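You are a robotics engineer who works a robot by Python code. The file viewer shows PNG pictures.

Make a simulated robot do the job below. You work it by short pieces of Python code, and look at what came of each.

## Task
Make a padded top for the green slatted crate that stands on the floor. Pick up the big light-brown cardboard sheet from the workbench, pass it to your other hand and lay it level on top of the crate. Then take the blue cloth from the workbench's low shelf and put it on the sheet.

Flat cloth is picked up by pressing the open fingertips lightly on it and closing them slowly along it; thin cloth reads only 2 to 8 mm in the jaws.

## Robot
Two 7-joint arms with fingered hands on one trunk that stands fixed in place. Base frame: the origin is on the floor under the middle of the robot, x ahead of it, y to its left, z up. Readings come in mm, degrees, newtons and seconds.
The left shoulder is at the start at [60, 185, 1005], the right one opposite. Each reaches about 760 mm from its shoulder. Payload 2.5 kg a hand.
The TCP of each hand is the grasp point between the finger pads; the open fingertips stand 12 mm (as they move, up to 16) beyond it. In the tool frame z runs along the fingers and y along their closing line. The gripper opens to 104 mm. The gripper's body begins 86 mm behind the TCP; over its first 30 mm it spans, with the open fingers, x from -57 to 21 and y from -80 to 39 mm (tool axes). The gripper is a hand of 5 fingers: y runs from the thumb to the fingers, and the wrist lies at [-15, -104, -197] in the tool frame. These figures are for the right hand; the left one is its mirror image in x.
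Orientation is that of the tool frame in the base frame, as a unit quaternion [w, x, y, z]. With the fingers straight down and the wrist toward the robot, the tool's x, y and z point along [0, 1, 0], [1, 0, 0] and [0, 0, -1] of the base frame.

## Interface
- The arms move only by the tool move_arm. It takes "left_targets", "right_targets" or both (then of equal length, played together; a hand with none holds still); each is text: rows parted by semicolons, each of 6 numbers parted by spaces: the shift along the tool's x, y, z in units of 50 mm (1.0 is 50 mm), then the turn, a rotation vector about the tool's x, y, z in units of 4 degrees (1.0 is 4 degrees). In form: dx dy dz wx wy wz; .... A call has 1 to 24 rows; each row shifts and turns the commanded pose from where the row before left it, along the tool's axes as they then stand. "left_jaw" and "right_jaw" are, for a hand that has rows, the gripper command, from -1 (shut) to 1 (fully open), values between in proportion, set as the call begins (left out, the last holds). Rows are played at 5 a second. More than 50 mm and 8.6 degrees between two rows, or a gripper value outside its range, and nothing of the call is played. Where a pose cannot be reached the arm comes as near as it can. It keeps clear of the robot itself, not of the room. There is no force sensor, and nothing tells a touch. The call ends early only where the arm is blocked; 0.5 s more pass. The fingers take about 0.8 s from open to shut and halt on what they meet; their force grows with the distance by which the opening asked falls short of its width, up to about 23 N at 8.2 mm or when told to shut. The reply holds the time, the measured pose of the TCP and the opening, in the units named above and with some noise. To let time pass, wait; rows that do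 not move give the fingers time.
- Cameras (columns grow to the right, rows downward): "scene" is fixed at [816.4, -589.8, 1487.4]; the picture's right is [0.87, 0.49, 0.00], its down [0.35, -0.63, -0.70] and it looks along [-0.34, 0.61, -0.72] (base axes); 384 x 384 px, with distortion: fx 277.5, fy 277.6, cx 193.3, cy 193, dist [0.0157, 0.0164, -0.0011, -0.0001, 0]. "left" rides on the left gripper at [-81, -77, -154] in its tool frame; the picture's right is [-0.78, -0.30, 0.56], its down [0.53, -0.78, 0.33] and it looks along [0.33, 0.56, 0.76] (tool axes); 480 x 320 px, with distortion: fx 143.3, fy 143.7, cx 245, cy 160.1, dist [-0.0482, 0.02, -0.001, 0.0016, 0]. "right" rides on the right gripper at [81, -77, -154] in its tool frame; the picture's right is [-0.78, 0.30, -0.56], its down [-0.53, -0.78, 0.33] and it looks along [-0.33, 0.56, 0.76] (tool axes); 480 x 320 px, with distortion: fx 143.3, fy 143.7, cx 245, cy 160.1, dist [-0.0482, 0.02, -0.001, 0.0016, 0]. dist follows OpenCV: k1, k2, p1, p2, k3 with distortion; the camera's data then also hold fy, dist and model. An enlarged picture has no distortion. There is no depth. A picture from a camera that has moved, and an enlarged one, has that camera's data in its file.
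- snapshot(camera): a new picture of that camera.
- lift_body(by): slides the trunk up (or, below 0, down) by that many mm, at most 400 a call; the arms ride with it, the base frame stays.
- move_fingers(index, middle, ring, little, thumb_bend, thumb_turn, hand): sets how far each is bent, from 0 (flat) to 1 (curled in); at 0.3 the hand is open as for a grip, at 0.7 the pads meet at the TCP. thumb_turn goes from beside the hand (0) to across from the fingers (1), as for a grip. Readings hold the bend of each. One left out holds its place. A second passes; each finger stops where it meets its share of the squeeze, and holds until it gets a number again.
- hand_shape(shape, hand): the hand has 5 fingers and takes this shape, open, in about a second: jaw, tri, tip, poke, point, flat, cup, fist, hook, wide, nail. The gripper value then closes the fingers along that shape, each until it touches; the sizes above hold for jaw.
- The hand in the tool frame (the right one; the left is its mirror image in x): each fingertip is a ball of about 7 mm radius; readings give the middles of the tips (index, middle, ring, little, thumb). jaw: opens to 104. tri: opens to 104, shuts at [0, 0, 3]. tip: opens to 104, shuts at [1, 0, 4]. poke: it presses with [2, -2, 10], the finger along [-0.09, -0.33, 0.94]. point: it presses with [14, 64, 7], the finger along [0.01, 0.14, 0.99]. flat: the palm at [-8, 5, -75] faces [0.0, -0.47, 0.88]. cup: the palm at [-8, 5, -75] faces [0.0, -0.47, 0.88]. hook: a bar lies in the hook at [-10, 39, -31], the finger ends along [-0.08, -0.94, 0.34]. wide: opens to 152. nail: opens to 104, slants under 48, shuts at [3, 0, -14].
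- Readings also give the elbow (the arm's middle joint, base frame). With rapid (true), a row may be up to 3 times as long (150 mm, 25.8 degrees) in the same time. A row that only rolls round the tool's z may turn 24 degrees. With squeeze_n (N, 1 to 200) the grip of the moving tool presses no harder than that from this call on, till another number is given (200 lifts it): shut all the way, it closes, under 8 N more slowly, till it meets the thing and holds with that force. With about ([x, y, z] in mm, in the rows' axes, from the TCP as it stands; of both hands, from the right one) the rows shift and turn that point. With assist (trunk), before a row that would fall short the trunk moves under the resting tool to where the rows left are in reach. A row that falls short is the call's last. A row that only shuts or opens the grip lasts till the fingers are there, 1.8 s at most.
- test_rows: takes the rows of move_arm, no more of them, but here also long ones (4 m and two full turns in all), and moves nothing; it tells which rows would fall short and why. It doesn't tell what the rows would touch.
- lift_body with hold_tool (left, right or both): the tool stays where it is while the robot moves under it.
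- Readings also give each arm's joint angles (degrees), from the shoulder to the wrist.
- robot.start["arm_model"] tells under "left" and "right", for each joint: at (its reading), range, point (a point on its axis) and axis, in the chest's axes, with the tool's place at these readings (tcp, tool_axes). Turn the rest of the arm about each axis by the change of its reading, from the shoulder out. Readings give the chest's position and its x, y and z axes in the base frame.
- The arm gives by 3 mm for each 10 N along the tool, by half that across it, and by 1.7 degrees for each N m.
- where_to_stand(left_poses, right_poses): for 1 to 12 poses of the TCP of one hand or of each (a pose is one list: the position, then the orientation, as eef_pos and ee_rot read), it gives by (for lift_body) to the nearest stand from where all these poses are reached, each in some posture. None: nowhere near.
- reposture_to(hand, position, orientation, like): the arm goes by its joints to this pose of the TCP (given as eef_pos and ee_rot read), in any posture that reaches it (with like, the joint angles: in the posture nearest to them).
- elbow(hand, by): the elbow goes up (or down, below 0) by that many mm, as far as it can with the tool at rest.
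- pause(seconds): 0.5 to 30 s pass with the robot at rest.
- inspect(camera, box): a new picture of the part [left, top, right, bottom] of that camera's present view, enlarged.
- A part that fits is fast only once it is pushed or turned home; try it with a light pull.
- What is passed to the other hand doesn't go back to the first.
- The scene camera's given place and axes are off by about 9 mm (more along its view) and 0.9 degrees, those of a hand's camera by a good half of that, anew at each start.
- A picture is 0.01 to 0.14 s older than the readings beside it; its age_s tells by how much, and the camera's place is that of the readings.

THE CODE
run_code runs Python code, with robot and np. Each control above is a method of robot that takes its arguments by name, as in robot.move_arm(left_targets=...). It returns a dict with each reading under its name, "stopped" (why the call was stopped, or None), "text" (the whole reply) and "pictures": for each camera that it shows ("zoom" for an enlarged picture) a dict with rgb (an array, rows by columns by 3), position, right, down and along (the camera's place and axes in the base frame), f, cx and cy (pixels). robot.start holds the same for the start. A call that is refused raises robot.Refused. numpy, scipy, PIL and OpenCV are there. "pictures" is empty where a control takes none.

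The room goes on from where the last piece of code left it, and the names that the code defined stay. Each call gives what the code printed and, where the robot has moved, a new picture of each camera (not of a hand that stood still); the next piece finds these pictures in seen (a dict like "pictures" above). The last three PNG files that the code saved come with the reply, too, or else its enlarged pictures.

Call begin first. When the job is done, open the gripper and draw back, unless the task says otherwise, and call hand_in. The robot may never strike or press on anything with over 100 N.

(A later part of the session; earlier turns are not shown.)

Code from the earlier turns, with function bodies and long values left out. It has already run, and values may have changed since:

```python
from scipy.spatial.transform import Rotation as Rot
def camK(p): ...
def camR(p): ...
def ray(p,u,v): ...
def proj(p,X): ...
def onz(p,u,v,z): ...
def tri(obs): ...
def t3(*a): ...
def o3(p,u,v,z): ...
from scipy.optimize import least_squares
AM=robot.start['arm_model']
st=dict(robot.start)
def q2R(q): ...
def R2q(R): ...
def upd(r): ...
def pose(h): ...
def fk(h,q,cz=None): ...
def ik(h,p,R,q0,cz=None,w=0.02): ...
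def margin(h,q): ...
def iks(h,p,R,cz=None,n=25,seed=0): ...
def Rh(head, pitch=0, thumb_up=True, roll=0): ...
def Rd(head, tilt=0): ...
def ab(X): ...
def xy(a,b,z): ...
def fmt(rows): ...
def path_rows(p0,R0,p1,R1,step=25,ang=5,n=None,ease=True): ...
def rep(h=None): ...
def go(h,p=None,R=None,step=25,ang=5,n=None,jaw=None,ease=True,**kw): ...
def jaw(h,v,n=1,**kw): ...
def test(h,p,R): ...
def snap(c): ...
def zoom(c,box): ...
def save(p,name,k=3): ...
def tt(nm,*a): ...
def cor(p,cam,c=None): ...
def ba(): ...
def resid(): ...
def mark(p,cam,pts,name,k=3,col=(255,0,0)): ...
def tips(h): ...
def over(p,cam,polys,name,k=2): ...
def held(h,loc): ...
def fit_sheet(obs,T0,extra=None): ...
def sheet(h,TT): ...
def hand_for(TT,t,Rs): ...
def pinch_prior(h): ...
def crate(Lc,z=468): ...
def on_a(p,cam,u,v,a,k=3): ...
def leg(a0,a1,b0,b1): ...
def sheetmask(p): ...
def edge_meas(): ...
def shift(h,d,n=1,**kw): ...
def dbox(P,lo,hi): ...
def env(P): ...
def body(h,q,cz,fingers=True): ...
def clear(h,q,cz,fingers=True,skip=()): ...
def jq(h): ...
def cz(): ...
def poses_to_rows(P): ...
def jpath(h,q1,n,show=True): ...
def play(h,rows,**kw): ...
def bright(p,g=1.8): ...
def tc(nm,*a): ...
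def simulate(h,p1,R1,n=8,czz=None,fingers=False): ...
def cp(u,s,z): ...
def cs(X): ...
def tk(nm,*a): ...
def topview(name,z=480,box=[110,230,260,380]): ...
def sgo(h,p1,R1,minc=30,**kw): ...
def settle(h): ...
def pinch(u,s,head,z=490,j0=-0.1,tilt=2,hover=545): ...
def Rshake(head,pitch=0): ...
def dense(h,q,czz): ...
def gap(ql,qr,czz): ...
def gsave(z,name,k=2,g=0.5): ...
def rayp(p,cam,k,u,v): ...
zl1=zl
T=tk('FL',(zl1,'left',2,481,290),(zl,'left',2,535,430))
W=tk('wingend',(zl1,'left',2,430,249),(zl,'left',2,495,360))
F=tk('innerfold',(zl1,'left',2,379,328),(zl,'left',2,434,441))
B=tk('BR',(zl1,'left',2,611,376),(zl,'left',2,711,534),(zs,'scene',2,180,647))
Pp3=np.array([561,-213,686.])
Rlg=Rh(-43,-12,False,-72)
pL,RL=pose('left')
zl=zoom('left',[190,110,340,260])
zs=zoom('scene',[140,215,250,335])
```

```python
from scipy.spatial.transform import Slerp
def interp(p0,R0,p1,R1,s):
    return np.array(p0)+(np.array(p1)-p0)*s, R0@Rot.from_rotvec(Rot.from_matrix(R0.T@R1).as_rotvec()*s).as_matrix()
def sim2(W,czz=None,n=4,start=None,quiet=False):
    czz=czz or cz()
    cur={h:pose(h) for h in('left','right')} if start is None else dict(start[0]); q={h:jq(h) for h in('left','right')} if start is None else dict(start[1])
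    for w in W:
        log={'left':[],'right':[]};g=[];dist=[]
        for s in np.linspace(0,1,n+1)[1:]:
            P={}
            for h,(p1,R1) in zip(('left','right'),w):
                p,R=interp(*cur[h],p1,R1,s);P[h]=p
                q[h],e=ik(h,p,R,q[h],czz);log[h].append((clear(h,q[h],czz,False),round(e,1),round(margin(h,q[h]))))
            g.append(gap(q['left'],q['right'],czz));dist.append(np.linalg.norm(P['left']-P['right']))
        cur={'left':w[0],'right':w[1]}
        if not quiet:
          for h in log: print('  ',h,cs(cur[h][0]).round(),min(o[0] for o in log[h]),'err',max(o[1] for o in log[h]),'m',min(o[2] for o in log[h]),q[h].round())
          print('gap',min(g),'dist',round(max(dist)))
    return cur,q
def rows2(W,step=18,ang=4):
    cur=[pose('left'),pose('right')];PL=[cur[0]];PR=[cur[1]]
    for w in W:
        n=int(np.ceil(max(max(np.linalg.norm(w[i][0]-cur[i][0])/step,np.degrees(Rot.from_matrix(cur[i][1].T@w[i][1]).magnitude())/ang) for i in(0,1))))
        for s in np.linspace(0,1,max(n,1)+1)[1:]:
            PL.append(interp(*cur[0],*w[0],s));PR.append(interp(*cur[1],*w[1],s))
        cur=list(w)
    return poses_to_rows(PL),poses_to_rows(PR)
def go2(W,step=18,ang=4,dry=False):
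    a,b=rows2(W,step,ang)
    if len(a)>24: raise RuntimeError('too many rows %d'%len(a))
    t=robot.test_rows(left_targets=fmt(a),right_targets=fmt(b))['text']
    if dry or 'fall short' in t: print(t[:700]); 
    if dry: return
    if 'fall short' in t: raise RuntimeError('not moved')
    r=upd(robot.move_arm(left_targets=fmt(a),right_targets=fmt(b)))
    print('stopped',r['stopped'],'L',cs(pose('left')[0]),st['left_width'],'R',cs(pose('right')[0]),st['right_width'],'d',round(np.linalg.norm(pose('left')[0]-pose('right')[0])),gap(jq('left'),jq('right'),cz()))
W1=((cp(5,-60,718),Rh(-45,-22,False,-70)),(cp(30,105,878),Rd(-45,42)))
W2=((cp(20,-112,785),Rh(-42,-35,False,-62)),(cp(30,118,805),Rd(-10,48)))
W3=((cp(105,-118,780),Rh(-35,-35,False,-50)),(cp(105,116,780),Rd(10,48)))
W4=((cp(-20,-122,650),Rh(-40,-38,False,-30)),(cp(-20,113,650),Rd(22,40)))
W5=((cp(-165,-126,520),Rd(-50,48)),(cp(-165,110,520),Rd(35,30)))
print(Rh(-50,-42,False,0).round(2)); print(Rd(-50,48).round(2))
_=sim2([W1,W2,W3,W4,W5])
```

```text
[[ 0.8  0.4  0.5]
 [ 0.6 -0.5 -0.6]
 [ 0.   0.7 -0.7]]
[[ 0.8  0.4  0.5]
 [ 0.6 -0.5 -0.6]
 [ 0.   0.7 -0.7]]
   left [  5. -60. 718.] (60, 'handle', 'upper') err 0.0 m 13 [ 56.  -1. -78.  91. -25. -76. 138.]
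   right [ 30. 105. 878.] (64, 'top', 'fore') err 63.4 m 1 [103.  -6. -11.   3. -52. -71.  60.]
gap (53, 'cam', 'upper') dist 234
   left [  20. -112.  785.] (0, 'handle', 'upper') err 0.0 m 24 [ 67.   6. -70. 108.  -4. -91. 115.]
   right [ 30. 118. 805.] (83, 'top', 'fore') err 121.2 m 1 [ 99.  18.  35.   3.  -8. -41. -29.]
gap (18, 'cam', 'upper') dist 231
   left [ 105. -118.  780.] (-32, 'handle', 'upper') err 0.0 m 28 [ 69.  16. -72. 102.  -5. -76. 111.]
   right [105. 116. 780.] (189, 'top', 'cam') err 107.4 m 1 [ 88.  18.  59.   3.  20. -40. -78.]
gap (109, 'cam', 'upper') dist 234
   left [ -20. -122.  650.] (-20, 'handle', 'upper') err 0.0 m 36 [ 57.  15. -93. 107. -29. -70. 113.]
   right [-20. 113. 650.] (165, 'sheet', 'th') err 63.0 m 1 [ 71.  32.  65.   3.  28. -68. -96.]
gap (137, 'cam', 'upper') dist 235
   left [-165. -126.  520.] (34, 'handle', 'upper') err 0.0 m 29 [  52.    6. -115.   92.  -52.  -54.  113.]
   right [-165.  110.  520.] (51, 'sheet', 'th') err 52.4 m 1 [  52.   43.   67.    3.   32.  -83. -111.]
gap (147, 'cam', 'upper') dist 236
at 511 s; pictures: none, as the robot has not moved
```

```python
def ike(h,p,R,q0,czz,ez,w=0.05):
    rg=np.array(AM[h]['range']);q0=np.clip(np.array(q0,float),rg[:,0]+1.01,rg[:,1]-1.01)
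    def f(q):
        pp,RR,J=fk(h,q,czz)
        return np.r_[pp-p,200*Rot.from_matrix(RR@R.T).as_rotvec(),w*(J[3][2]-ez),0.003*(q-q0)]
    s=least_squares(f,q0,bounds=(rg[:,0]+1,rg[:,1]-1),max_nfev=80)
    return s.x,np.linalg.norm(s.fun[:6])
print('now',st['left_elbow'] if 'left_elbow' in st else '', fk('left',jq('left'))[2][3])
pL,RL=pose('left')
for nm,(p,R) in (('now',(pL,RL)),('W1',W1[0]),('W2',W2[0]),('W3',W3[0]),('W3b',(W3[0][0],Rh(-35,-25,False,-40))),('W3c',(W3[0][0],Rd(-30,60))),('W4',W4[0]),('W5',W5[0])):
    for ez in (580,640,700):
        q,e=ike('left',p,R,jq('left'),cz(),ez)
        E=fk('left',q)[2][3]
        print(nm,ez,q.round(),round(e,1),'elb',E.round(),'a',round(ab(E)[0]),'m',round(margin('left',q)),clear('left',q,cz(),False))
```

```text
now [268.3, 103.3, 699.5] [267.2 102.6 701.3]
now 580 [ 33. -22. -52.  63. -69. -49. 146.] 0.2 elb [202.  69. 656.] a 192 m 1 (158, 'sheet', 'fore')
now 640 [ 33. -22. -52.  63. -69. -49. 146.] 0.1 elb [203.  69. 656.] a 192 m 1 (158, 'sheet', 'fore')
now 700 [ 52. -14. -81.  63. -42. -67. 160.] 0.0 elb [266. 101. 700.] a 259 m 9 (112, 'handle', 'upper')
W1 580 [ 21. -21. -43.  91. -49. -51. 102.] 0.1 elb [164.  76. 630.] a 170 m 2 (130, 'top', 'kn')
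W1 640 [ 32. -11. -54.  91. -42. -61. 114.] 0.0 elb [210. 116. 640.] a 230 m 12 (130, 'top', 'kn')
W1 700 [ 54.  -1. -76.  91. -27. -75. 136.] 0.0 elb [281. 160. 700.] a 311 m 22 (69, 'handle', 'upper')
W2 580 [ 29. -22. -38. 108. -34. -74.  70.] 0.2 elb [194.  72. 649.] a 189 m 1 (74, 'top', 'kn')
W2 640 [ 29. -22. -38. 108. -34. -74.  70.] 0.0 elb [195.  72. 649.] a 189 m 1 (74, 'top', 'kn')
W2 700 [ 53.  -1. -58. 108. -16. -88.  99.] 0.0 elb [281. 163. 700.] a 314 m 22 (67, 'handle', 'upper')
W3 580 [ 32. -18. -26. 102. -28. -60.  58.] 0.2 elb [210.  94. 649.] a 215 m 5 (9, 'top', 'kn')
W3 640 [ 32. -17. -27. 102. -28. -60.  58.] 0.0 elb [212.  96. 649.] a 218 m 6 (9, 'top', 'kn')
W3 700 [ 52.   7. -53. 102. -15. -72.  92.] 0.0 elb [281. 204. 700.] a 343 m 30 (9, 'top', 'kn')
W3b 580 [ 26. -13. -26. 102. -27. -39.  56.] 0.1 elb [189. 115. 627.] a 215 m 10 (15, 'top', 'kn')
W3b 640 [ 34.   1. -39. 102. -30. -47.  78.] 0.0 elb [225. 175. 640.] a 283 m 24 (15, 'top', 'kn')
W3b 700 [ 52.  16. -61. 102. -27. -59. 104.] 0.0 elb [275. 241. 700.] a 365 m 39 (15, 'top', 'kn')
W3c 580 [ 28. -10. -18. 102.  16. -36. -12.] 0.1 elb [202. 133. 630.] a 237 m 13 (7, 'top', 'kn')
W3c 640 [ 34.   3. -30. 102.   6. -33.  14.] 0.0 elb [226. 191. 641.] a 294 m 26 (7, 'top', 'kn')
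W3c 700 [ 51.  21. -54. 102. -13. -34.  60.] 0.0 elb [266. 268. 700.] a 377 m 42 (7, 'top', 'kn')
W4 580 [  8.  -7. -43. 107. -35. -38.  55.] 0.0 elb [112. 141. 593.] a 179 m 16 (147, 'leg', 'kn')
W4 640 [ 35.  12. -71. 107. -36. -58.  92.] 0.0 elb [221. 222. 640.] a 313 m 35 (100, 'handle', 'upper')
W4 700 [ 54.  15. -90. 107. -30. -69. 110.] 0.0 elb [276. 236. 700.] a 362 m 37 (35, 'drawer', 'upper')
W5 580 [  4.   3. -58.  92. -44. -10.  49.] 0.0 elb [ 88. 182. 586.] a 191 m 26 (48, 'sheet', 'th')
W5 640 [ 38.  10. -98.  92. -58. -41. 101.] 0.0 elb [222. 215. 640.] a 309 m 33 (48, 'sheet', 'th')
W5 700 [  57.    3. -121.   92.  -49.  -59.  118.] 0.0 elb [282. 184. 700.] a 330 m 26 (48, 'sheet', 'th')
at 511 s; pictures: none, as the robot has not moved
```

```python
W0b=((cp(5,-22,695),Rh(-45,-15,False,-72)),(cp(24,68,910),Rd(-55,38)))
go2([W0b],ang=3)
rep()
_=sim2([W1])
```

```text
stopped None L [  5.1 -23.  696. ] 0.3 R [ 23.2  67.7 910.3] 0.0 d 233 (-2, 'cam', 'upper')
left p [ 554.  -200.3  696. ] z [0.681, -0.687, -0.254] y [0.731, 0.615, 0.295] w 0.3 q [ 56.1  -7.8 -83.9  73.7 -33.6 -69.3 156.4] elb [281.1, 131.9, 712.1]
right p [ 620.8 -264.3  910.3] z [0.35, -0.502, -0.791] y [0.446, -0.654, 0.612] w 0.0 q [ 78.4   4.1 -25.1  67.4 -38.7 -99.8  43.5] elb [328.4, -195.4, 819.5]
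chest 857.7 stopped None t 515.4
   left [  5. -60. 718.] (47, 'handle', 'upper') err 0.0 m 18 [ 59.  -0. -82.  91. -23. -77. 142.]
   right [ 30. 105. 878.] (62, 'top', 'cam') err 0.0 m 18 [ 69.  12. -23.  77. -32. -87.  41.]
gap (-17, 'cam', 'fore') dist 231
at 515 s; pictures: scene, right, left
```

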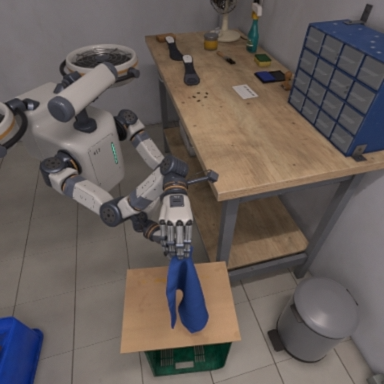

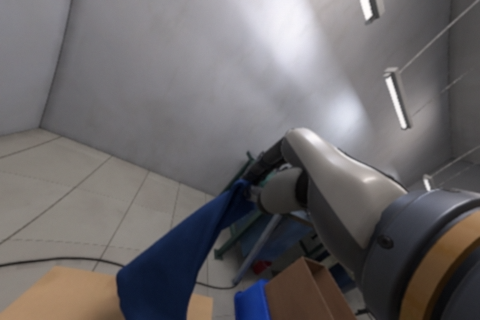

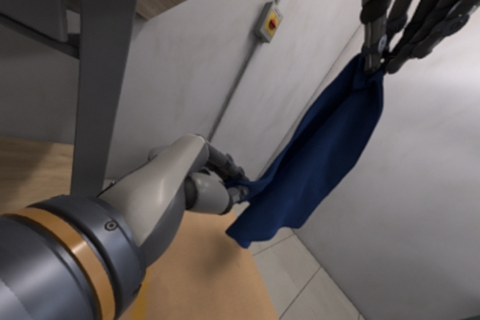

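```python
pL,RL=pose('left'); print((tips('left')-pL)@RL)
for Lr in (Rh(-48,-15,False,-55),Rh(-55,-15,False,-55),Rh(-55,-22,False,-45)):
  for Rr in (Rd(-45,42),Rd(-35,45)):
    _=sim2([((cp(5,-60,715),Lr),(cp(30,108,872),Rr))],n=6)
```

```text
[[ -5.1   8.3   3.7]
 [ 10.7   6.5   2.6]
 [ 27.5   1.4  -0.3]
 [ 43.    2.2 -12.7]
 [  1.6  -3.5   1.1]]
   left [  5. -60. 715.] (31, 'handle', 'upper') err 0.0 m 17 [ 60.   5. -90.  89. -39. -67. 150.]
   right [ 30. 108. 872.] (61, 'top', 'cam') err 0.0 m 17 [ 68.  12. -23.  76. -32. -86.  42.]
gap (-3, 'cam', 'fore') dist 231
   left [  5. -60. 715.] (31, 'handle', 'upper') err 0.0 m 17 [ 60.   5. -90.  89. -39. -67. 150.]
   right [ 30. 108. 872.] (64, 'top', 'cam') err 0.0 m 18 [ 62.  17. -20.  86. -23. -79.  37.]
gap (-2, 'cam', 'fore') dist 231
   left [  5. -60. 715.] (15, 'handle', 'upper') err 0.0 m 17 [ 61.  10. -91.  90. -40. -58. 154.]
   right [ 30. 108. 872.] (61, 'top', 'cam') err 0.0 m 17 [ 68.  12. -23.  76. -32. -86.  42.]
gap (-1, 'cam', 'upper') dist 231
   left [  5. -60. 715.] (15, 'handle', 'upper') err 0.0 m 17 [ 61.  10. -91.  90. -40. -58. 154.]
   right [ 30. 108. 872.] (64, 'top', 'cam') err 0.0 m 18 [ 62.  17. -20.  86. -23. -79.  37.]
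gap (0, 'cam', 'fore') dist 231
   left [  5. -60. 715.] (-10, 'handle', 'upper') err 0.0 m 18 [ 67.  12. -93.  92. -35. -54. 144.]
   right [ 30. 108. 872.] (61, 'top', 'cam') err 0.0 m 17 [ 68.  12. -23.  76. -32. -86.  42.]
gap (-2, 'cam', 'upper') dist 231
   left [  5. -60. 715.] (-10, 'handle', 'upper') err 0.0 m 18 [ 67.  12. -93.  92. -35. -54. 144.]
   right [ 30. 108. 872.] (64, 'top', 'cam') err 0.0 m 18 [ 62.  17. -20.  86. -23. -79.  37.]
gap (-1, 'cam', 'upper') dist 231
at 515 s; pictures: none, as the robot has not moved
```

```python
r=upd(robot.elbow(hand='right',by=40)); print(r['stopped'])
r=upd(robot.elbow(hand='left',by=-45)); print(r['stopped'])
rep(); print(gap(jq('left'),jq('right'),cz()))
W1=((cp(5,-62,718),Rh(-46,-20,False,-58)),(cp(30,110,870),Rd(-35,45)))
W2=((cp(20,-110,775),Rh(-40,-25,False,-48)),(cp(30,120,795),Rd(-5,48)))
_=sim2([W1,W2],n=5)
```

```text
None
None
left p [ 553.6 -201.4  695.3] z [0.681, -0.687, -0.254] y [0.731, 0.615, 0.295] w 0.3 q [ 43.  -11.2 -67.5  73.9 -46.6 -60.5 144.4] elb [245.5, 117.0, 667.7]
right p [ 621.2 -264.4  910.1] z [0.353, -0.502, -0.79] y [0.452, -0.647, 0.614] w 0.0 q [  86.5   14.9  -47.1   67.4  -15.4 -105.9   55.9] elb [326.7, -239.9, 851.4]
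chest 856.7 stopped None t 519.7
(38, 'cam', 'upper')
   left [  5. -62. 718.] (94, 'handle', 'upper') err 0.0 m 14 [ 45.   1. -70.  92. -40. -62. 127.]
   right [ 30. 110. 870.] (63, 'top', 'cam') err 0.0 m 13 [ 72.  32. -44.  86.  -7. -83.  54.]
gap (38, 'cam', 'fore') dist 231
   left [  20. -110.  775.] (54, 'handle', 'upper') err 0.0 m 26 [ 51.   8. -68. 109. -29. -73. 108.]
   right [ 30. 120. 795.] (94, 'top', 'cam') err 0.0 m 38 [ 55.  53. -40.  92.  14. -40.  51.]
gap (66, 'cam', 'fore') dist 231
at 520 s; pictures: scene
```

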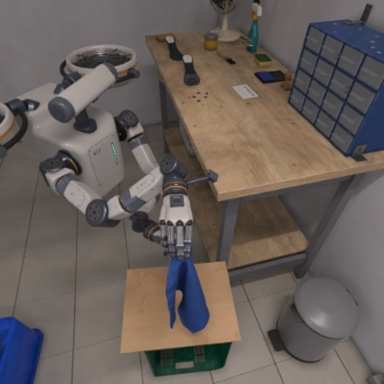

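```python
go2([W1],ang=3.5)
print(fk('left',jq('left'))[2][3], clear('left',jq('left'),cz(),False))
_=sim2([W2],n=4)
go2([W2],ang=3.5)
rep(); print(clear('left',jq('left'),cz(),False))
for h in('left','right'):
    p,R=pose(h); print((tips(h)-p)@R)
zs=zoom('scene',[110,200,260,370]); save(zs,'a.png',2)
```

```text
stopped None L [  5.2 -61.1 717.9] 0.3 R [ 31.5 110.7 869.7] 0.0 d 231 (62, 'cam', 'fore')
[271.9 178.2 687.9] (72, 'handle', 'upper')
   left [  20. -110.  775.] (27, 'handle', 'upper') err 0.0 m 28 [ 57.  10. -74. 109. -26. -76. 114.]
   right [ 30. 120. 795.] (97, 'top', 'cam') err 0.0 m 40 [ 56.  54. -42.  92.  14. -39.  52.]
gap (67, 'kn', 'cam') dist 231
stopped None L [  19.3 -111.4  774.1] 0.3 R [ 29.4 120.4 795.4] 0.0 d 233 (85, 'th', 'cam')
left p [ 515.1 -119.7  774.1] z [0.697, -0.581, -0.421] y [0.692, 0.388, 0.609] w 0.3 q [ 56.2  10.4 -73.5 109.  -26.8 -75.7 114. ] elb [287.1, 215.9, 714.7]
right p [ 656.  -304.   795.4] z [0.745, -0.063, -0.664] y [0.662, -0.06, 0.747] w 0.0 q [ 54.1  53.1 -40.   92.5  13.8 -39.3  51.2] elb [207.7, -393.0, 769.5]
chest 857.9 stopped None t 524.4
(29, 'handle', 'upper')
[[ -4.8   7.7   4.9]
 [ 10.7   6.5   2.6]
 [ 27.5   1.4  -0.3]
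 [ 43.    2.2 -12.7]
 [  1.6  -3.5   1.1]]
[[  2.4  10.9   5.3]
 [-12.2  10.1   5.7]
 [-27.4  -0.6   1.7]
 [-41.6   2.4 -11.8]
 [ -4.1  -3.4   1.9]]
at 524 s; pictures: scene, right, left, a.png
```

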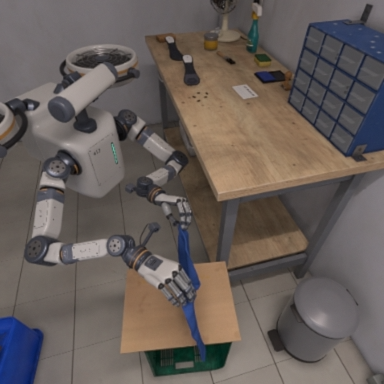

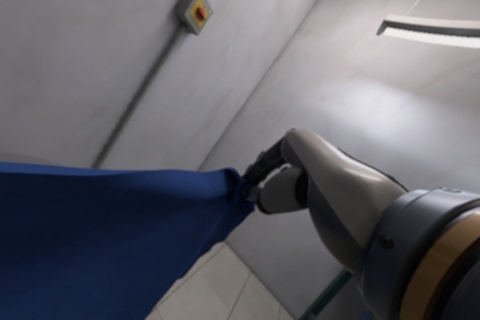

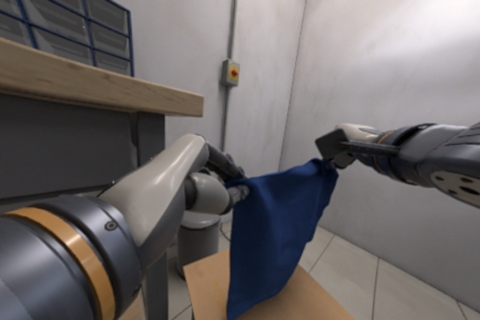

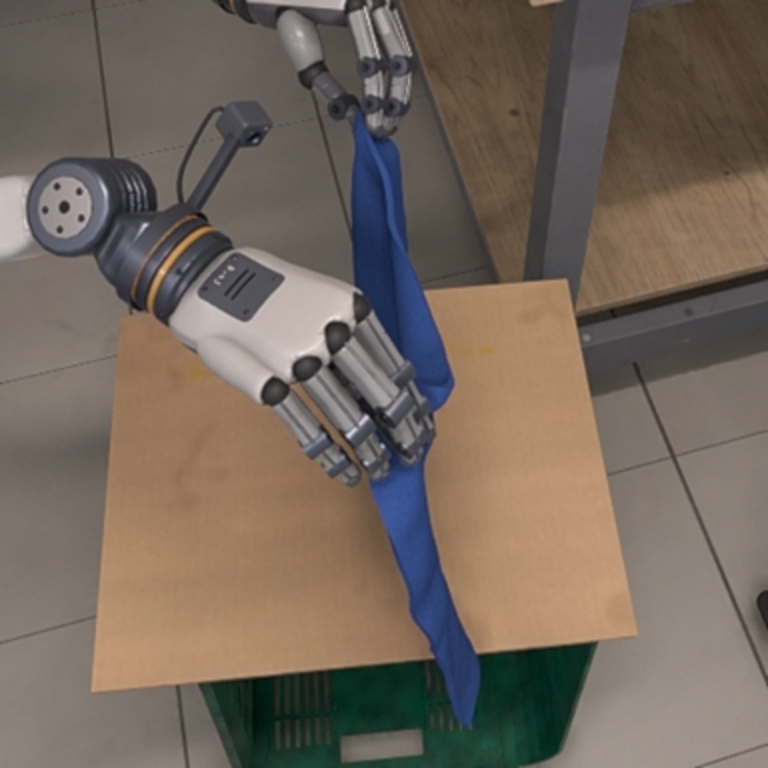

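```python
r=upd(robot.elbow(hand='left',by=-60)); print(r['stopped'])
rep()
zs=zoom('scene',[110,200,260,370]); save(zs,'a.png',2)
zl=zoom('left',[180,130,370,320]); gsave(zl,'b.png')
pr=snap('right'); gsave(pr,'c.png',2,0.6)
```

```text
None
left p [ 516.5 -119.7  774.1] z [0.696, -0.58, -0.423] y [0.693, 0.388, 0.608] w 0.3 q [ 40.9   3.6 -59.  109.1 -33.4 -67.1  98.1] elb [244.3, 184.7, 657.9]
right p [ 656.  -304.1  795.6] z [0.744, -0.065, -0.665] y [0.662, -0.062, 0.747] w 0.0 q [ 54.2  53.1 -40.   92.5  13.8 -39.5  51.2] elb [208.8, -393.9, 768.0]
chest 857.7 stopped None t 527.6
at 528 s; pictures: scene, a.png, b.png, c.png
```

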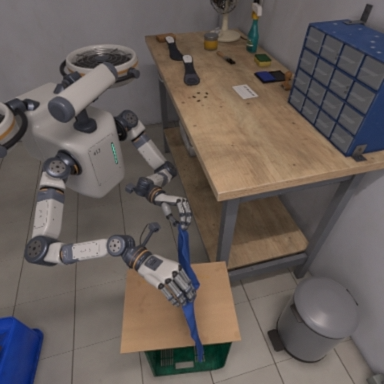

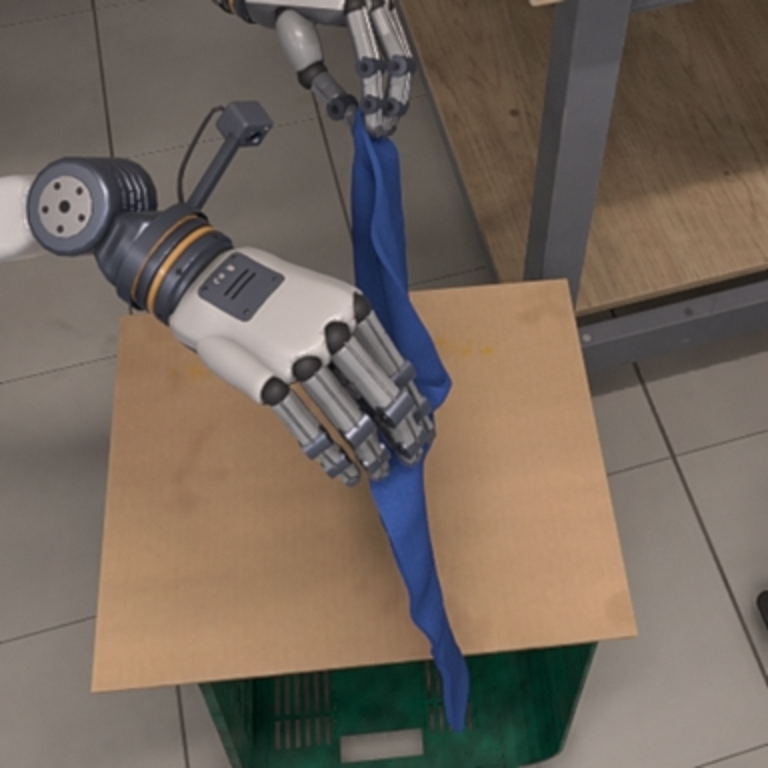

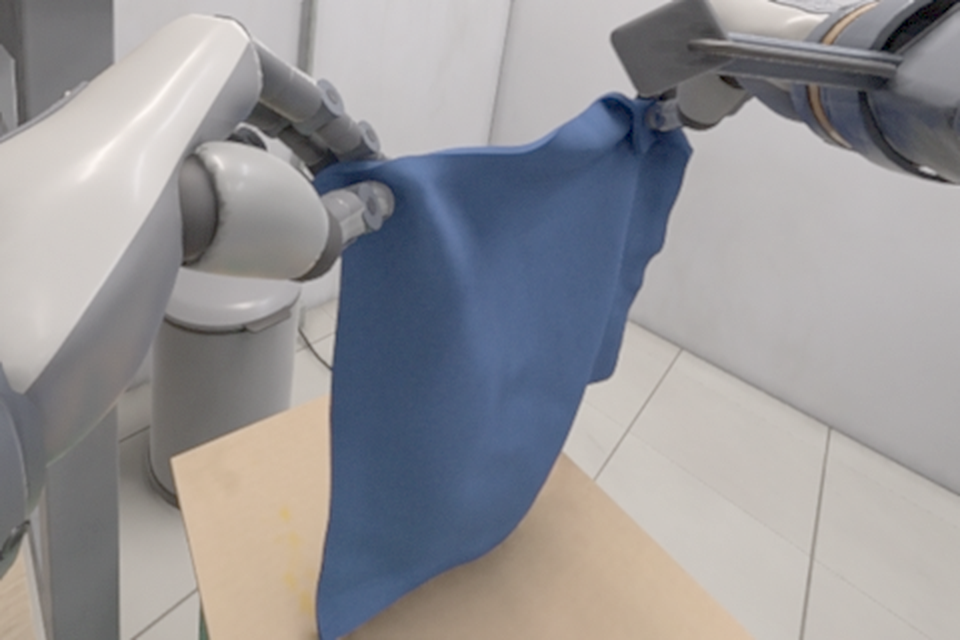

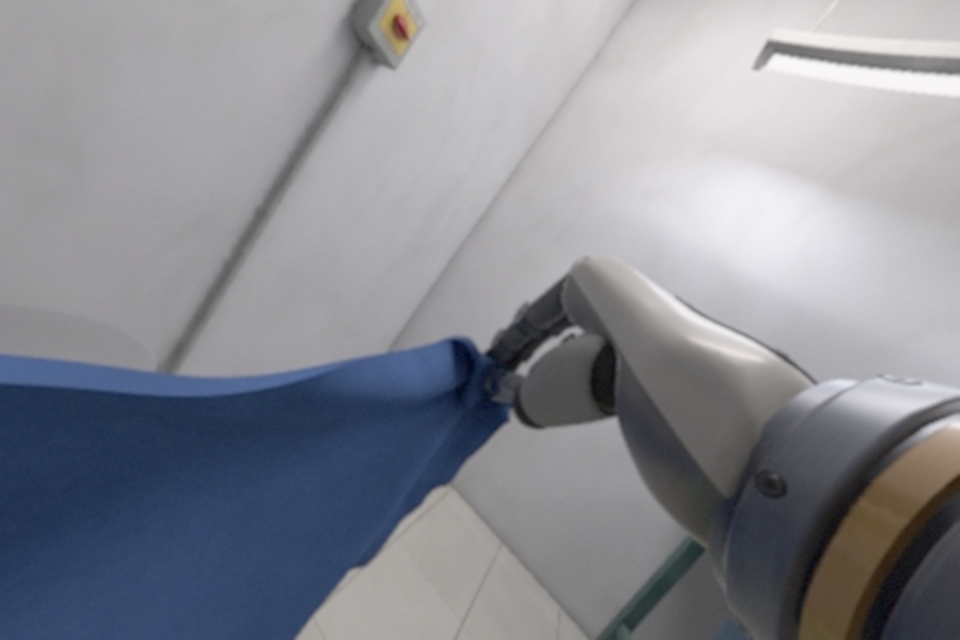

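```python
BL=tk('BL',(zl,'left',2,322,642),(zs,'scene',2,451,385))
BR=tk('BR',(zl,'left',2,609,378),(zs,'scene',2,457,730))
print(np.linalg.norm(BL-BR))
W3=((cp(92,-116,768),Rh(-35,-25,False,-42)),(cp(100,112,765),Rd(10,48)))
W4=((cp(-20,-122,650),Rh(-40,-32,False,-25)),(cp(-20,108,650),Rd(22,40)))
W5=((cp(-155,-126,522),Rd(-50,50)),(cp(-155,106,520),Rd(35,30)))
_=sim2([W3,W4,W5])
```

```text
BL [ 579.  -112.3  414.7] us [ 76.  -80.8 414.7] err [9.7 9.7]
BR [ 728.2 -365.2  519.6] us [ 53.5 211.8 519.6] err [0.1 0.1]
311.7047010789604
   left [  92. -116.  768.] (32, 'top', 'kn') err 0.0 m 28 [ 44.  10. -56. 102. -32. -58. 100.]
   right [100. 112. 765.] (161, 'top', 'cam') err 0.0 m 56 [ 68.  47. -61.  70.  38. -14.  34.]
gap (89, 'th', 'cam') dist 231
   left [ -20. -122.  650.] (68, 'drawer', 'kn') err 0.0 m 35 [ 33.  14. -72. 104. -48. -50. 100.]
   right [-20. 108. 650.] (176, 'sheet', 'th') err 0.1 m 48 [ 34.  57. -30.  75. 116. -24. -56.]
gap (122, 'th', 'cam') dist 230
   left [-155. -126.  522.] (48, 'sheet', 'th') err 0.0 m 35 [ 31.  12. -89.  91. -67. -34. 102.]
   right [-155.  106.  520.] (57, 'sheet', 'th') err 0.0 m 33 [ 18.  55. -15.  52. 131. -56. -92.]
gap (161, 'kn', 'cam') dist 232
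at 528 s; pictures: none, as the robot has not moved
```

```python
for P in ((90,-118,785),(100,-112,785)):
  for hd in (-35,-25):
    for pit in (-10,-25):
        for ro in (-42,-60,-75):
            q,e=ike('left',cp(*P),Rh(hd,pit,False,ro),jq('left'),cz(),660)
            print(P,hd,pit,ro,round(e,1),round(margin('left',q)),clear('left',q,cz(),False))
```

```text
(90, -118, 785) -35 -10 -42 0.0 33 (30, 'top', 'kn')
(90, -118, 785) -35 -10 -60 0.0 28 (30, 'top', 'kn')
(90, -118, 785) -35 -10 -75 0.0 23 (34, 'top', 'kn')
(90, -118, 785) -35 -25 -42 0.0 29 (22, 'top', 'kn')
(90, -118, 785) -35 -25 -60 0.0 21 (20, 'top', 'kn')
(90, -118, 785) -35 -25 -75 0.0 11 (22, 'top', 'kn')
(90, -118, 785) -25 -10 -42 0.0 27 (37, 'top', 'kn')
(90, -118, 785) -25 -10 -60 0.0 21 (36, 'top', 'kn')
(90, -118, 785) -25 -10 -75 0.0 14 (39, 'top', 'kn')
(90, -118, 785) -25 -25 -42 0.0 22 (28, 'top', 'kn')
(90, -118, 785) -25 -25 -60 0.0 12 (25, 'top', 'kn')
(90, -118, 785) -25 -25 -75 0.0 1 (27, 'top', 'kn')
(100, -112, 785) -35 -10 -42 0.0 32 (24, 'top', 'kn')
(100, -112, 785) -35 -10 -60 0.0 27 (26, 'top', 'kn')
(100, -112, 785) -35 -10 -75 0.0 22 (31, 'top', 'kn')
(100, -112, 785) -35 -25 -42 0.0 27 (15, 'top', 'kn')
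(100, -112, 785) -35 -25 -60 0.0 19 (14, 'top', 'kn')
(100, -112, 785) -35 -25 -75 0.0 7 (19, 'top', 'kn')
(100, -112, 785) -25 -10 -42 0.0 26 (31, 'top', 'kn')
(100, -112, 785) -25 -10 -60 0.0 19 (30, 'top', 'kn')
(100, -112, 785) -25 -10 -75 0.0 12 (35, 'top', 'kn')
(100, -112, 785) -25 -25 -42 0.0 21 (20, 'top', 'kn')
(100, -112, 785) -25 -25 -60 0.0 9 (19, 'top', 'kn')
(100, -112, 785) -25 -25 -75 0.0 1 (22, 'top', 'kn')
at 528 s; pictures: none, as the robot has not moved
```

```python
W3a=((cp(35,-116,788),Rh(-36,-16,False,-52)),(cp(42,114,790),Rd(0,48)))
W3=((cp(88,-120,784),Rh(-30,-10,False,-55)),(cp(95,111,772),Rd(10,48)))
_=sim2([W3a,W3])
go2([W3a,W3],step=10,ang=3)
r=upd(robot.pause(seconds=0.6))
rep(); print(clear('left',jq('left'),cz(),False))
zs=zoom('scene',[110,200,260,370]); save(zs,'a.png',2)
pl=snap('left'); gsave(pl,'b.png',2,0.6)
```

```text
left [  35. -116.  788.] (70, 'top', 'kn') err 0.0 m 25 [ 38.   2. -58. 106. -46. -66. 110.]
   right [ 42. 114. 790.] (173, 'top', 'cam') err 0.0 m 52 [ 56.  53. -43.  89.  20. -33.  47.]
gap (85, 'th', 'cam') dist 232
   left [  88. -120.  784.] (34, 'top', 'kn') err 0.0 m 25 [ 38.   2. -55.  97. -55. -63. 123.]
   right [ 95. 111. 772.] (162, 'top', 'cam') err 0.0 m 59 [ 68.  48. -59.  72.  39. -16.  32.]
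gap (89, 'th', 'cam') dist 231
stopped None L [  87.  -119.6  785.8] 0.3 R [ 95.  109.7 770.2] 0.0 d 230 (100, 'th', 'cam')
left p [565.7 -74.5 785.8] z [0.851, -0.494, -0.179] y [0.5, 0.657, 0.564] w 0.3 q [ 37.1   1.3 -54.   98.  -55.  -61.9 121. ] elb [235.1, 173.9, 648.6]
right p [ 703.6 -257.4  770.5] z [0.727, 0.129, -0.675] y [0.665, 0.117, 0.738] w 0.0 q [ 67.5  48.1 -58.   72.2  41.1 -16.7  29.8] elb [244.6, -375.7, 792.4]
chest 857.7 stopped None t 531.0
(33, 'top', 'kn')
at 532 s; pictures: scene, right, left, a.png, b.png
```

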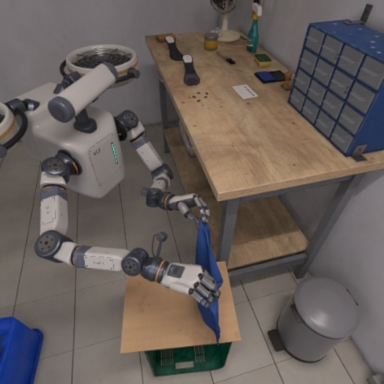

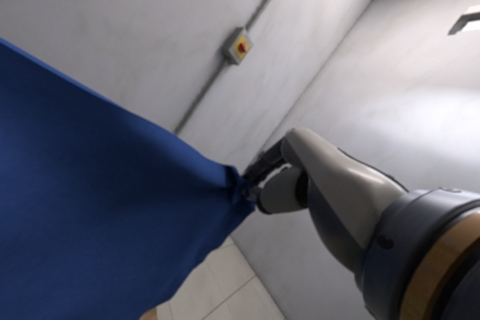

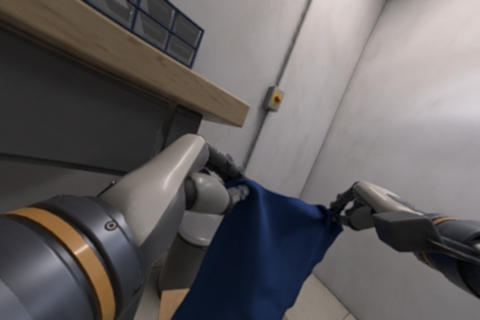

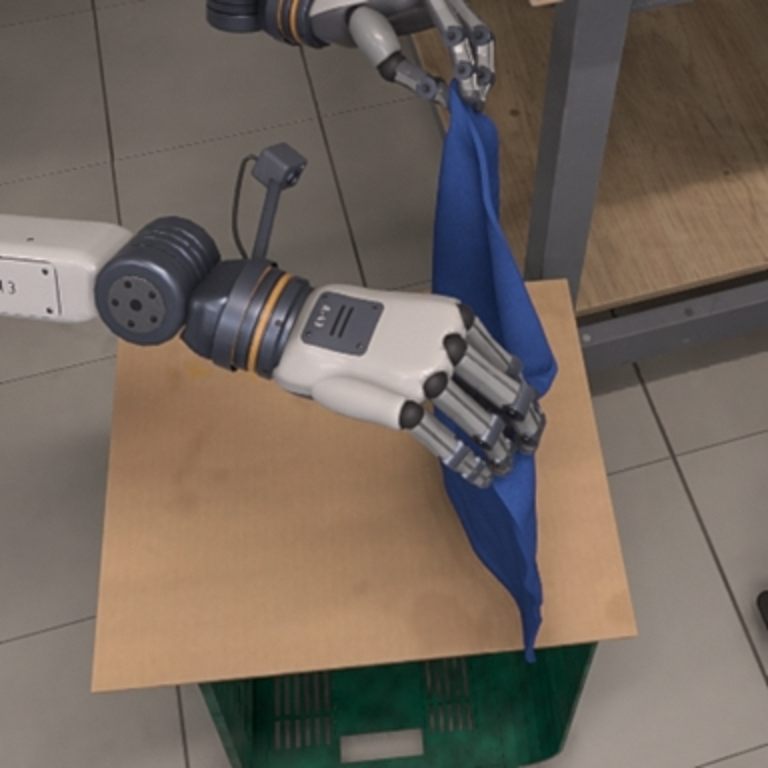

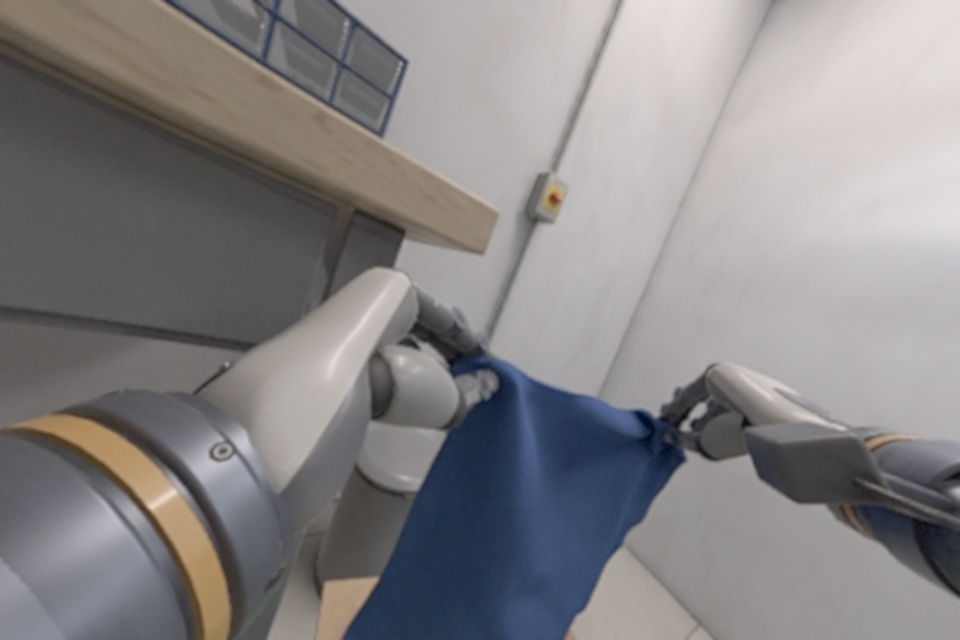

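```python
Wa=((cp(55,-125,755),Rh(-33,-15,False,-50)),(cp(66,106,743),Rd(13,46)))
Wb=((cp(0,-131,695),Rh(-38,-24,False,-38)),(cp(12,101,685),Rd(18,43)))
Wc=((cp(-50,-133,635),Rh(-42,-30,False,-25)),(cp(-36,99,628),Rd(24,40)))
_=sim2([Wa,Wb,Wc])
go2([Wa,Wb,Wc],step=12,ang=3)
rep()
zs=zoom('scene',[110,220,260,370]); save(zs,'a.png',2)
pl=snap('left'); gsave(pl,'b.png',2,0.6)
```

```text
left [  55. -125.  755.] (43, 'top', 'kn') err 0.0 m 25 [ 34.   5. -58. 102. -54. -61. 116.]
   right [ 66. 106. 743.] (171, 'top', 'cam') err 0.0 m 68 [ 66.  55. -64.  76.  49. -11.  27.]
gap (102, 'th', 'cam') dist 232
   left [   0. -131.  695.] (90, 'top', 'kn') err 0.0 m 30 [ 31.  11. -67. 107. -52. -58. 108.]
   right [ 12. 101. 685.] (207, 'sheet', 'th') err 0.0 m 55 [ 76.  65. -92.  80.  54.   6.  32.]
gap (120, 'th', 'cam') dist 233
   left [ -50. -133.  635.] (109, 'handle', 'upper') err 0.0 m 35 [ 30.  15. -76. 105. -57. -51. 106.]
   right [-36.  99. 628.] (154, 'sheet', 'th') err 0.0 m 38 [  80.   68. -109.   75.   42.   22.   45.]
gap (146, 'th', 'cam') dist 233
stopped None L [ -49.6 -134.4  633.6] 0.3 R [-36. 100. 628.] 0.0 d 235 (160, 'kn', 'cam')
left p [ 445.4 -140.3  633.6] z [0.643, -0.581, -0.498] y [0.619, 0.012, 0.785] w 0.3 q [ 29.1  15.1 -74.9 105.1 -56.9 -50.1 105.4] elb [194.6, 238.7, 627.2]
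right p [ 590.7 -324.7  628. ] z [0.589, 0.264, -0.764] y [0.697, 0.314, 0.645] w 0.0 q [  83.5   67.5 -113.5   74.4   45.8   23.4   43.5] elb [180.2, -422.0, 834.6]
chest 857.4 stopped None t 536.7
at 537 s; pictures: scene, right, left, a.png, b.png
```

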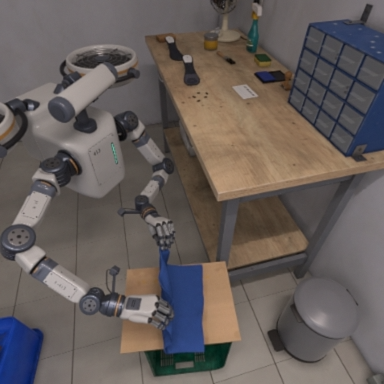

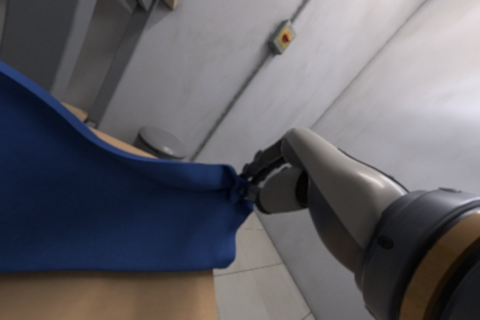

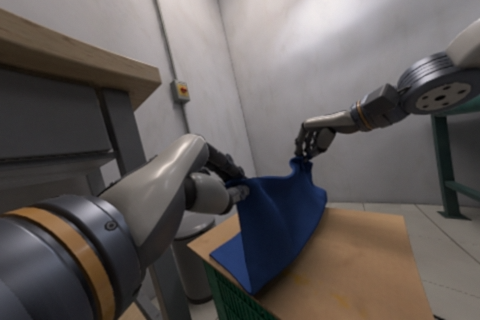

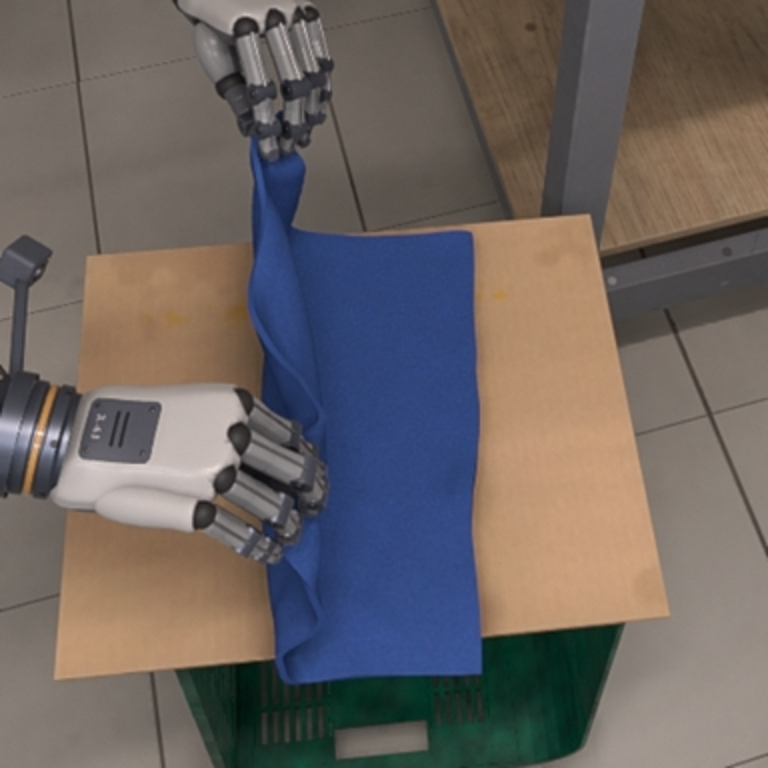

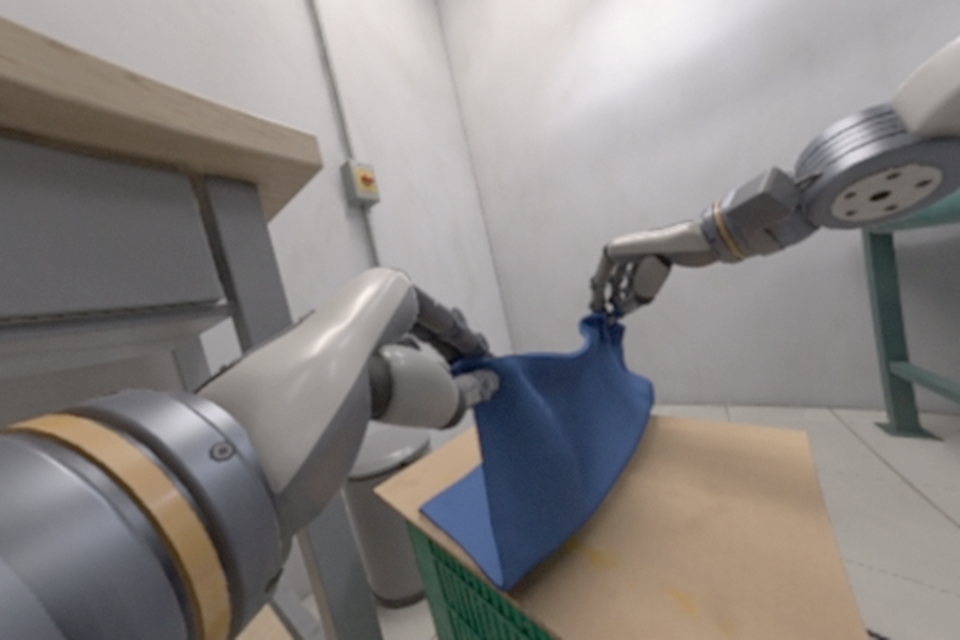

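```python
Wb2=((cp(0,-136,695),Rh(-38,-24,False,-38)),(cp(12,97,685),Rd(18,43)))
Wa2=((cp(48,-138,745),Rh(-30,-15,False,-45)),(cp(58,95,730),Rd(13,46)))
Wf=((cp(100,-134,738),Rh(-22,-15,False,-35)),(cp(112,98,724),Rd(13,46)))
Wg=((cp(100,-134,700),Rh(-22,-18,False,-30)),(cp(112,98,690),Rd(13,46)))
_=sim2([Wb2,Wa2,Wf,Wg])
go2([Wb2,Wa2],step=12,ang=3)
rep()
zs=zoom('scene',[110,220,260,370]); save(zs,'a.png',2)
```

```text
left [   0. -136.  695.] (112, 'handle', 'upper') err 0.0 m 35 [ 30.  12. -66. 108. -53. -57. 108.]
   right [ 12.  97. 685.] (167, 'sheet', 'th') err 0.0 m 37 [ 75.  66. -90.  81.  58.   5.  28.]
gap (140, 'th', 'cam') dist 234
   left [  48. -138.  745.] (85, 'top', 'kn') err 0.0 m 29 [ 31.   6. -60. 104. -59. -62. 115.]
   right [ 58.  95. 730.] (205, 'top', 'cam') err 0.0 m 63 [ 59.  56. -57.  81.  41. -13.  31.]
gap (114, 'th', 'cam') dist 234
   left [ 100. -134.  738.] (48, 'drawer', 'kn') err 0.0 m 30 [ 36.   8. -60.  94. -64. -60. 116.]
   right [112.  98. 724.] (164, 'top', 'cam') err 0.0 m 64 [ 67.  45. -64.  66.  44. -10.  27.]
gap (109, 'th', 'cam') dist 233
   left [ 100. -134.  700.] (47, 'drawer', 'kn') err 0.0 m 31 [ 35.  10. -62.  91. -66. -58. 118.]
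   right [112.  98. 690.] (168, 'top', 'cam') err 0.0 m 61 [ 62.  42. -61.  63.  41.  -6.  27.]
gap (110, 'th', 'cam') dist 233
stopped None L [  48.  -136.5  745. ] 0.3 R [ 59.1  94.7 729.9] 0.0 d 232 (112, 'th', 'cam')
left p [524.2 -82.7 745. ] z [0.838, -0.481, -0.259] y [0.51, 0.52, 0.685] w 0.3 q [ 31.7   6.  -60.5 103.7 -59.5 -62.6 115.3] elb [210.4, 196.3, 631.8]
right p [ 665.7 -265.9  729.9] z [0.703, 0.159, -0.693] y [0.675, 0.158, 0.72] w 0.0 q [ 56.3  54.5 -52.1  80.9  44.2 -14.   25.5] elb [206.8, -396.3, 773.6]
chest 857.9 stopped None t 540.4
at 540 s; pictures: scene, right, left, a.png
```

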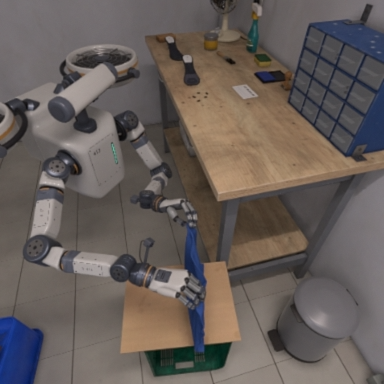

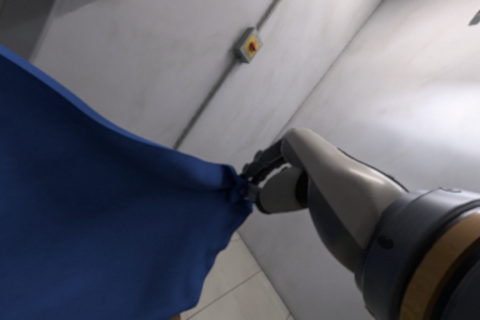

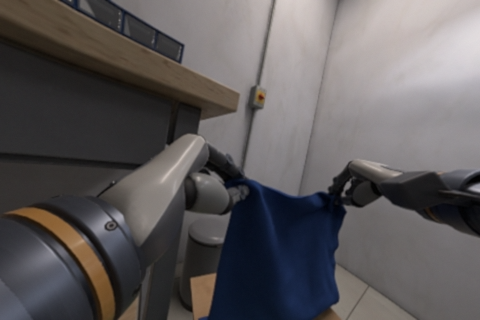

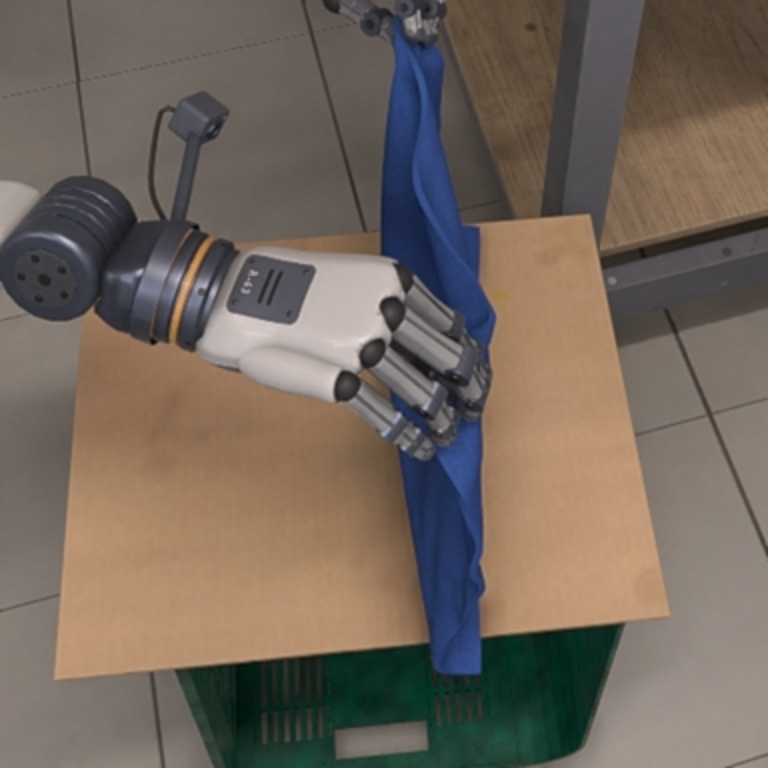

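```python
Wf0=((cp(75,-138,752),Rh(-26,-14,False,-42)),(cp(90,94,737),Rd(13,46)))
Wf=((cp(106,-136,745),Rh(-22,-15,False,-35)),(cp(124,95,731),Rd(13,46)))
_=sim2([Wf0,Wf])
go2([Wf0,Wf],step=8,ang=3)
rep(); print(clear('left',jq('left'),cz(),False))
zs=zoom('scene',[110,220,260,370]); save(zs,'a.png',2)
```

```text
left [  75. -138.  752.] (65, 'top', 'kn') err 0.0 m 29 [ 34.   7. -59. 100. -61. -62. 116.]
   right [ 90.  94. 737.] (175, 'top', 'cam') err 0.0 m 65 [ 62.  48. -55.  74.  46. -15.  23.]
gap (109, 'th', 'cam') dist 233
   left [ 106. -136.  745.] (42, 'drawer', 'kn') err 0.0 m 30 [ 37.   9. -59.  95. -62. -60. 115.]
   right [124.  95. 731.] (151, 'top', 'cam') err 0.0 m 62 [ 66.  41. -60.  64.  48. -12.  20.]
gap (106, 'th', 'cam') dist 233
stopped None L [ 106.2 -135.9  745. ] 0.3 R [121.4  94.  731.6] 0.0 d 231 (107, 'th', 'cam')
left p [572.3 -49.9 745. ] z [0.896, -0.362, -0.258] y [0.412, 0.454, 0.79] w 0.3 q [ 36.9   8.5 -59.2  95.2 -62.1 -59.9 115.4] elb [233.5, 209.2, 647.2]
right p [ 716.4 -229.7  731.6] z [0.702, 0.163, -0.694] y [0.677, 0.154, 0.72] w 0.0 q [ 65.9  41.8 -59.1  64.7  48.5 -12.4  19.6] elb [257.3, -350.1, 781.2]
chest 858.1 stopped None t 543.4
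(42, 'drawer', 'kn')
at 543 s; pictures: scene, right, left, a.png
```

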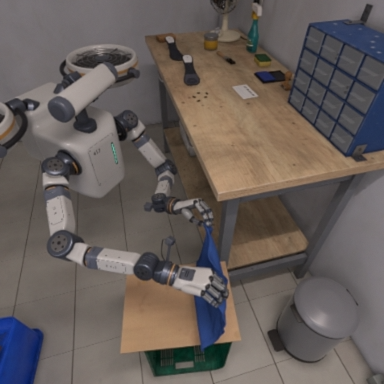

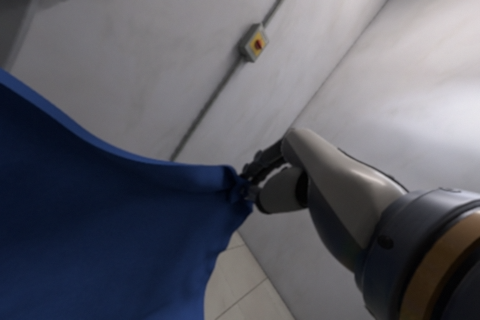

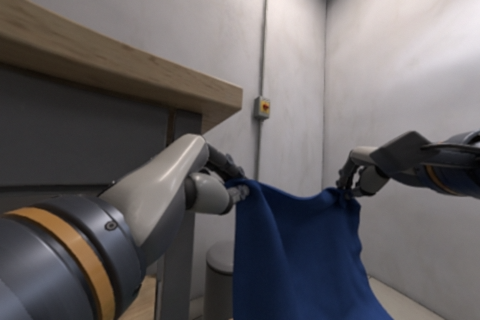

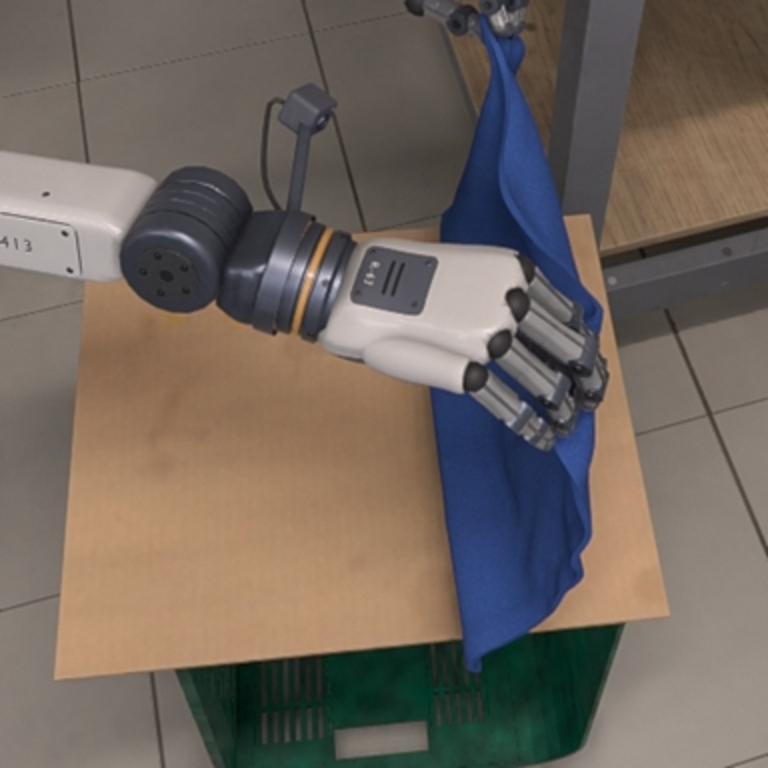

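```python
for P in ((108,-132,778),(120,-125,778),(130,-115,778),(130,-128,776)):
  best=[]
  for hd in (-22,-10,0):
    for pit in (0,-10):
        for ro in (-20,-40,-60):
            q,e=ike('left',cp(*P),Rh(hd,pit,False,ro),jq('left'),cz(),650)
            if e<1 and margin('left',q)>5: best.append((clear('left',q,cz(),False),hd,pit,ro,round(margin('left',q))))
  print(P,ab(cp(*P)).round(),sorted(best)[::-1][:4])
```

```text
(108, -132, 778) [ 371. -444.  778.] [((57, 'top', 'kn'), 0, 0, -20, 16), ((51, 'top', 'kn'), -10, 0, -20, 25), ((48, 'top', 'kn'), 0, -10, -20, 17), ((47, 'top', 'kn'), -10, 0, -60, 8)]
(120, -125, 778) [ 381. -453.  778.] [((49, 'top', 'kn'), 0, 0, -20, 13), ((43, 'top', 'kn'), -10, 0, -20, 23), ((40, 'top', 'kn'), -10, 0, -40, 14), ((39, 'top', 'kn'), 0, -10, -20, 14)]
(130, -115, 778) [ 389. -465.  778.] [((43, 'top', 'kn'), 0, 0, -20, 6), ((38, 'top', 'kn'), -10, 0, -20, 19), ((36, 'top', 'kn'), -10, 0, -40, 9), ((33, 'top', 'kn'), 0, -10, -20, 9)]
(130, -128, 776) [ 391. -452.  776.] [((43, 'top', 'kn'), 0, 0, -20, 14), ((37, 'drawer', 'kn'), -10, 0, -20, 23), ((37, 'drawer', 'kn'), -10, 0, -40, 15), ((33, 'top', 'kn'), 0, -10, -20, 15)]
at 543 s; pictures: none, as the robot has not moved
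```

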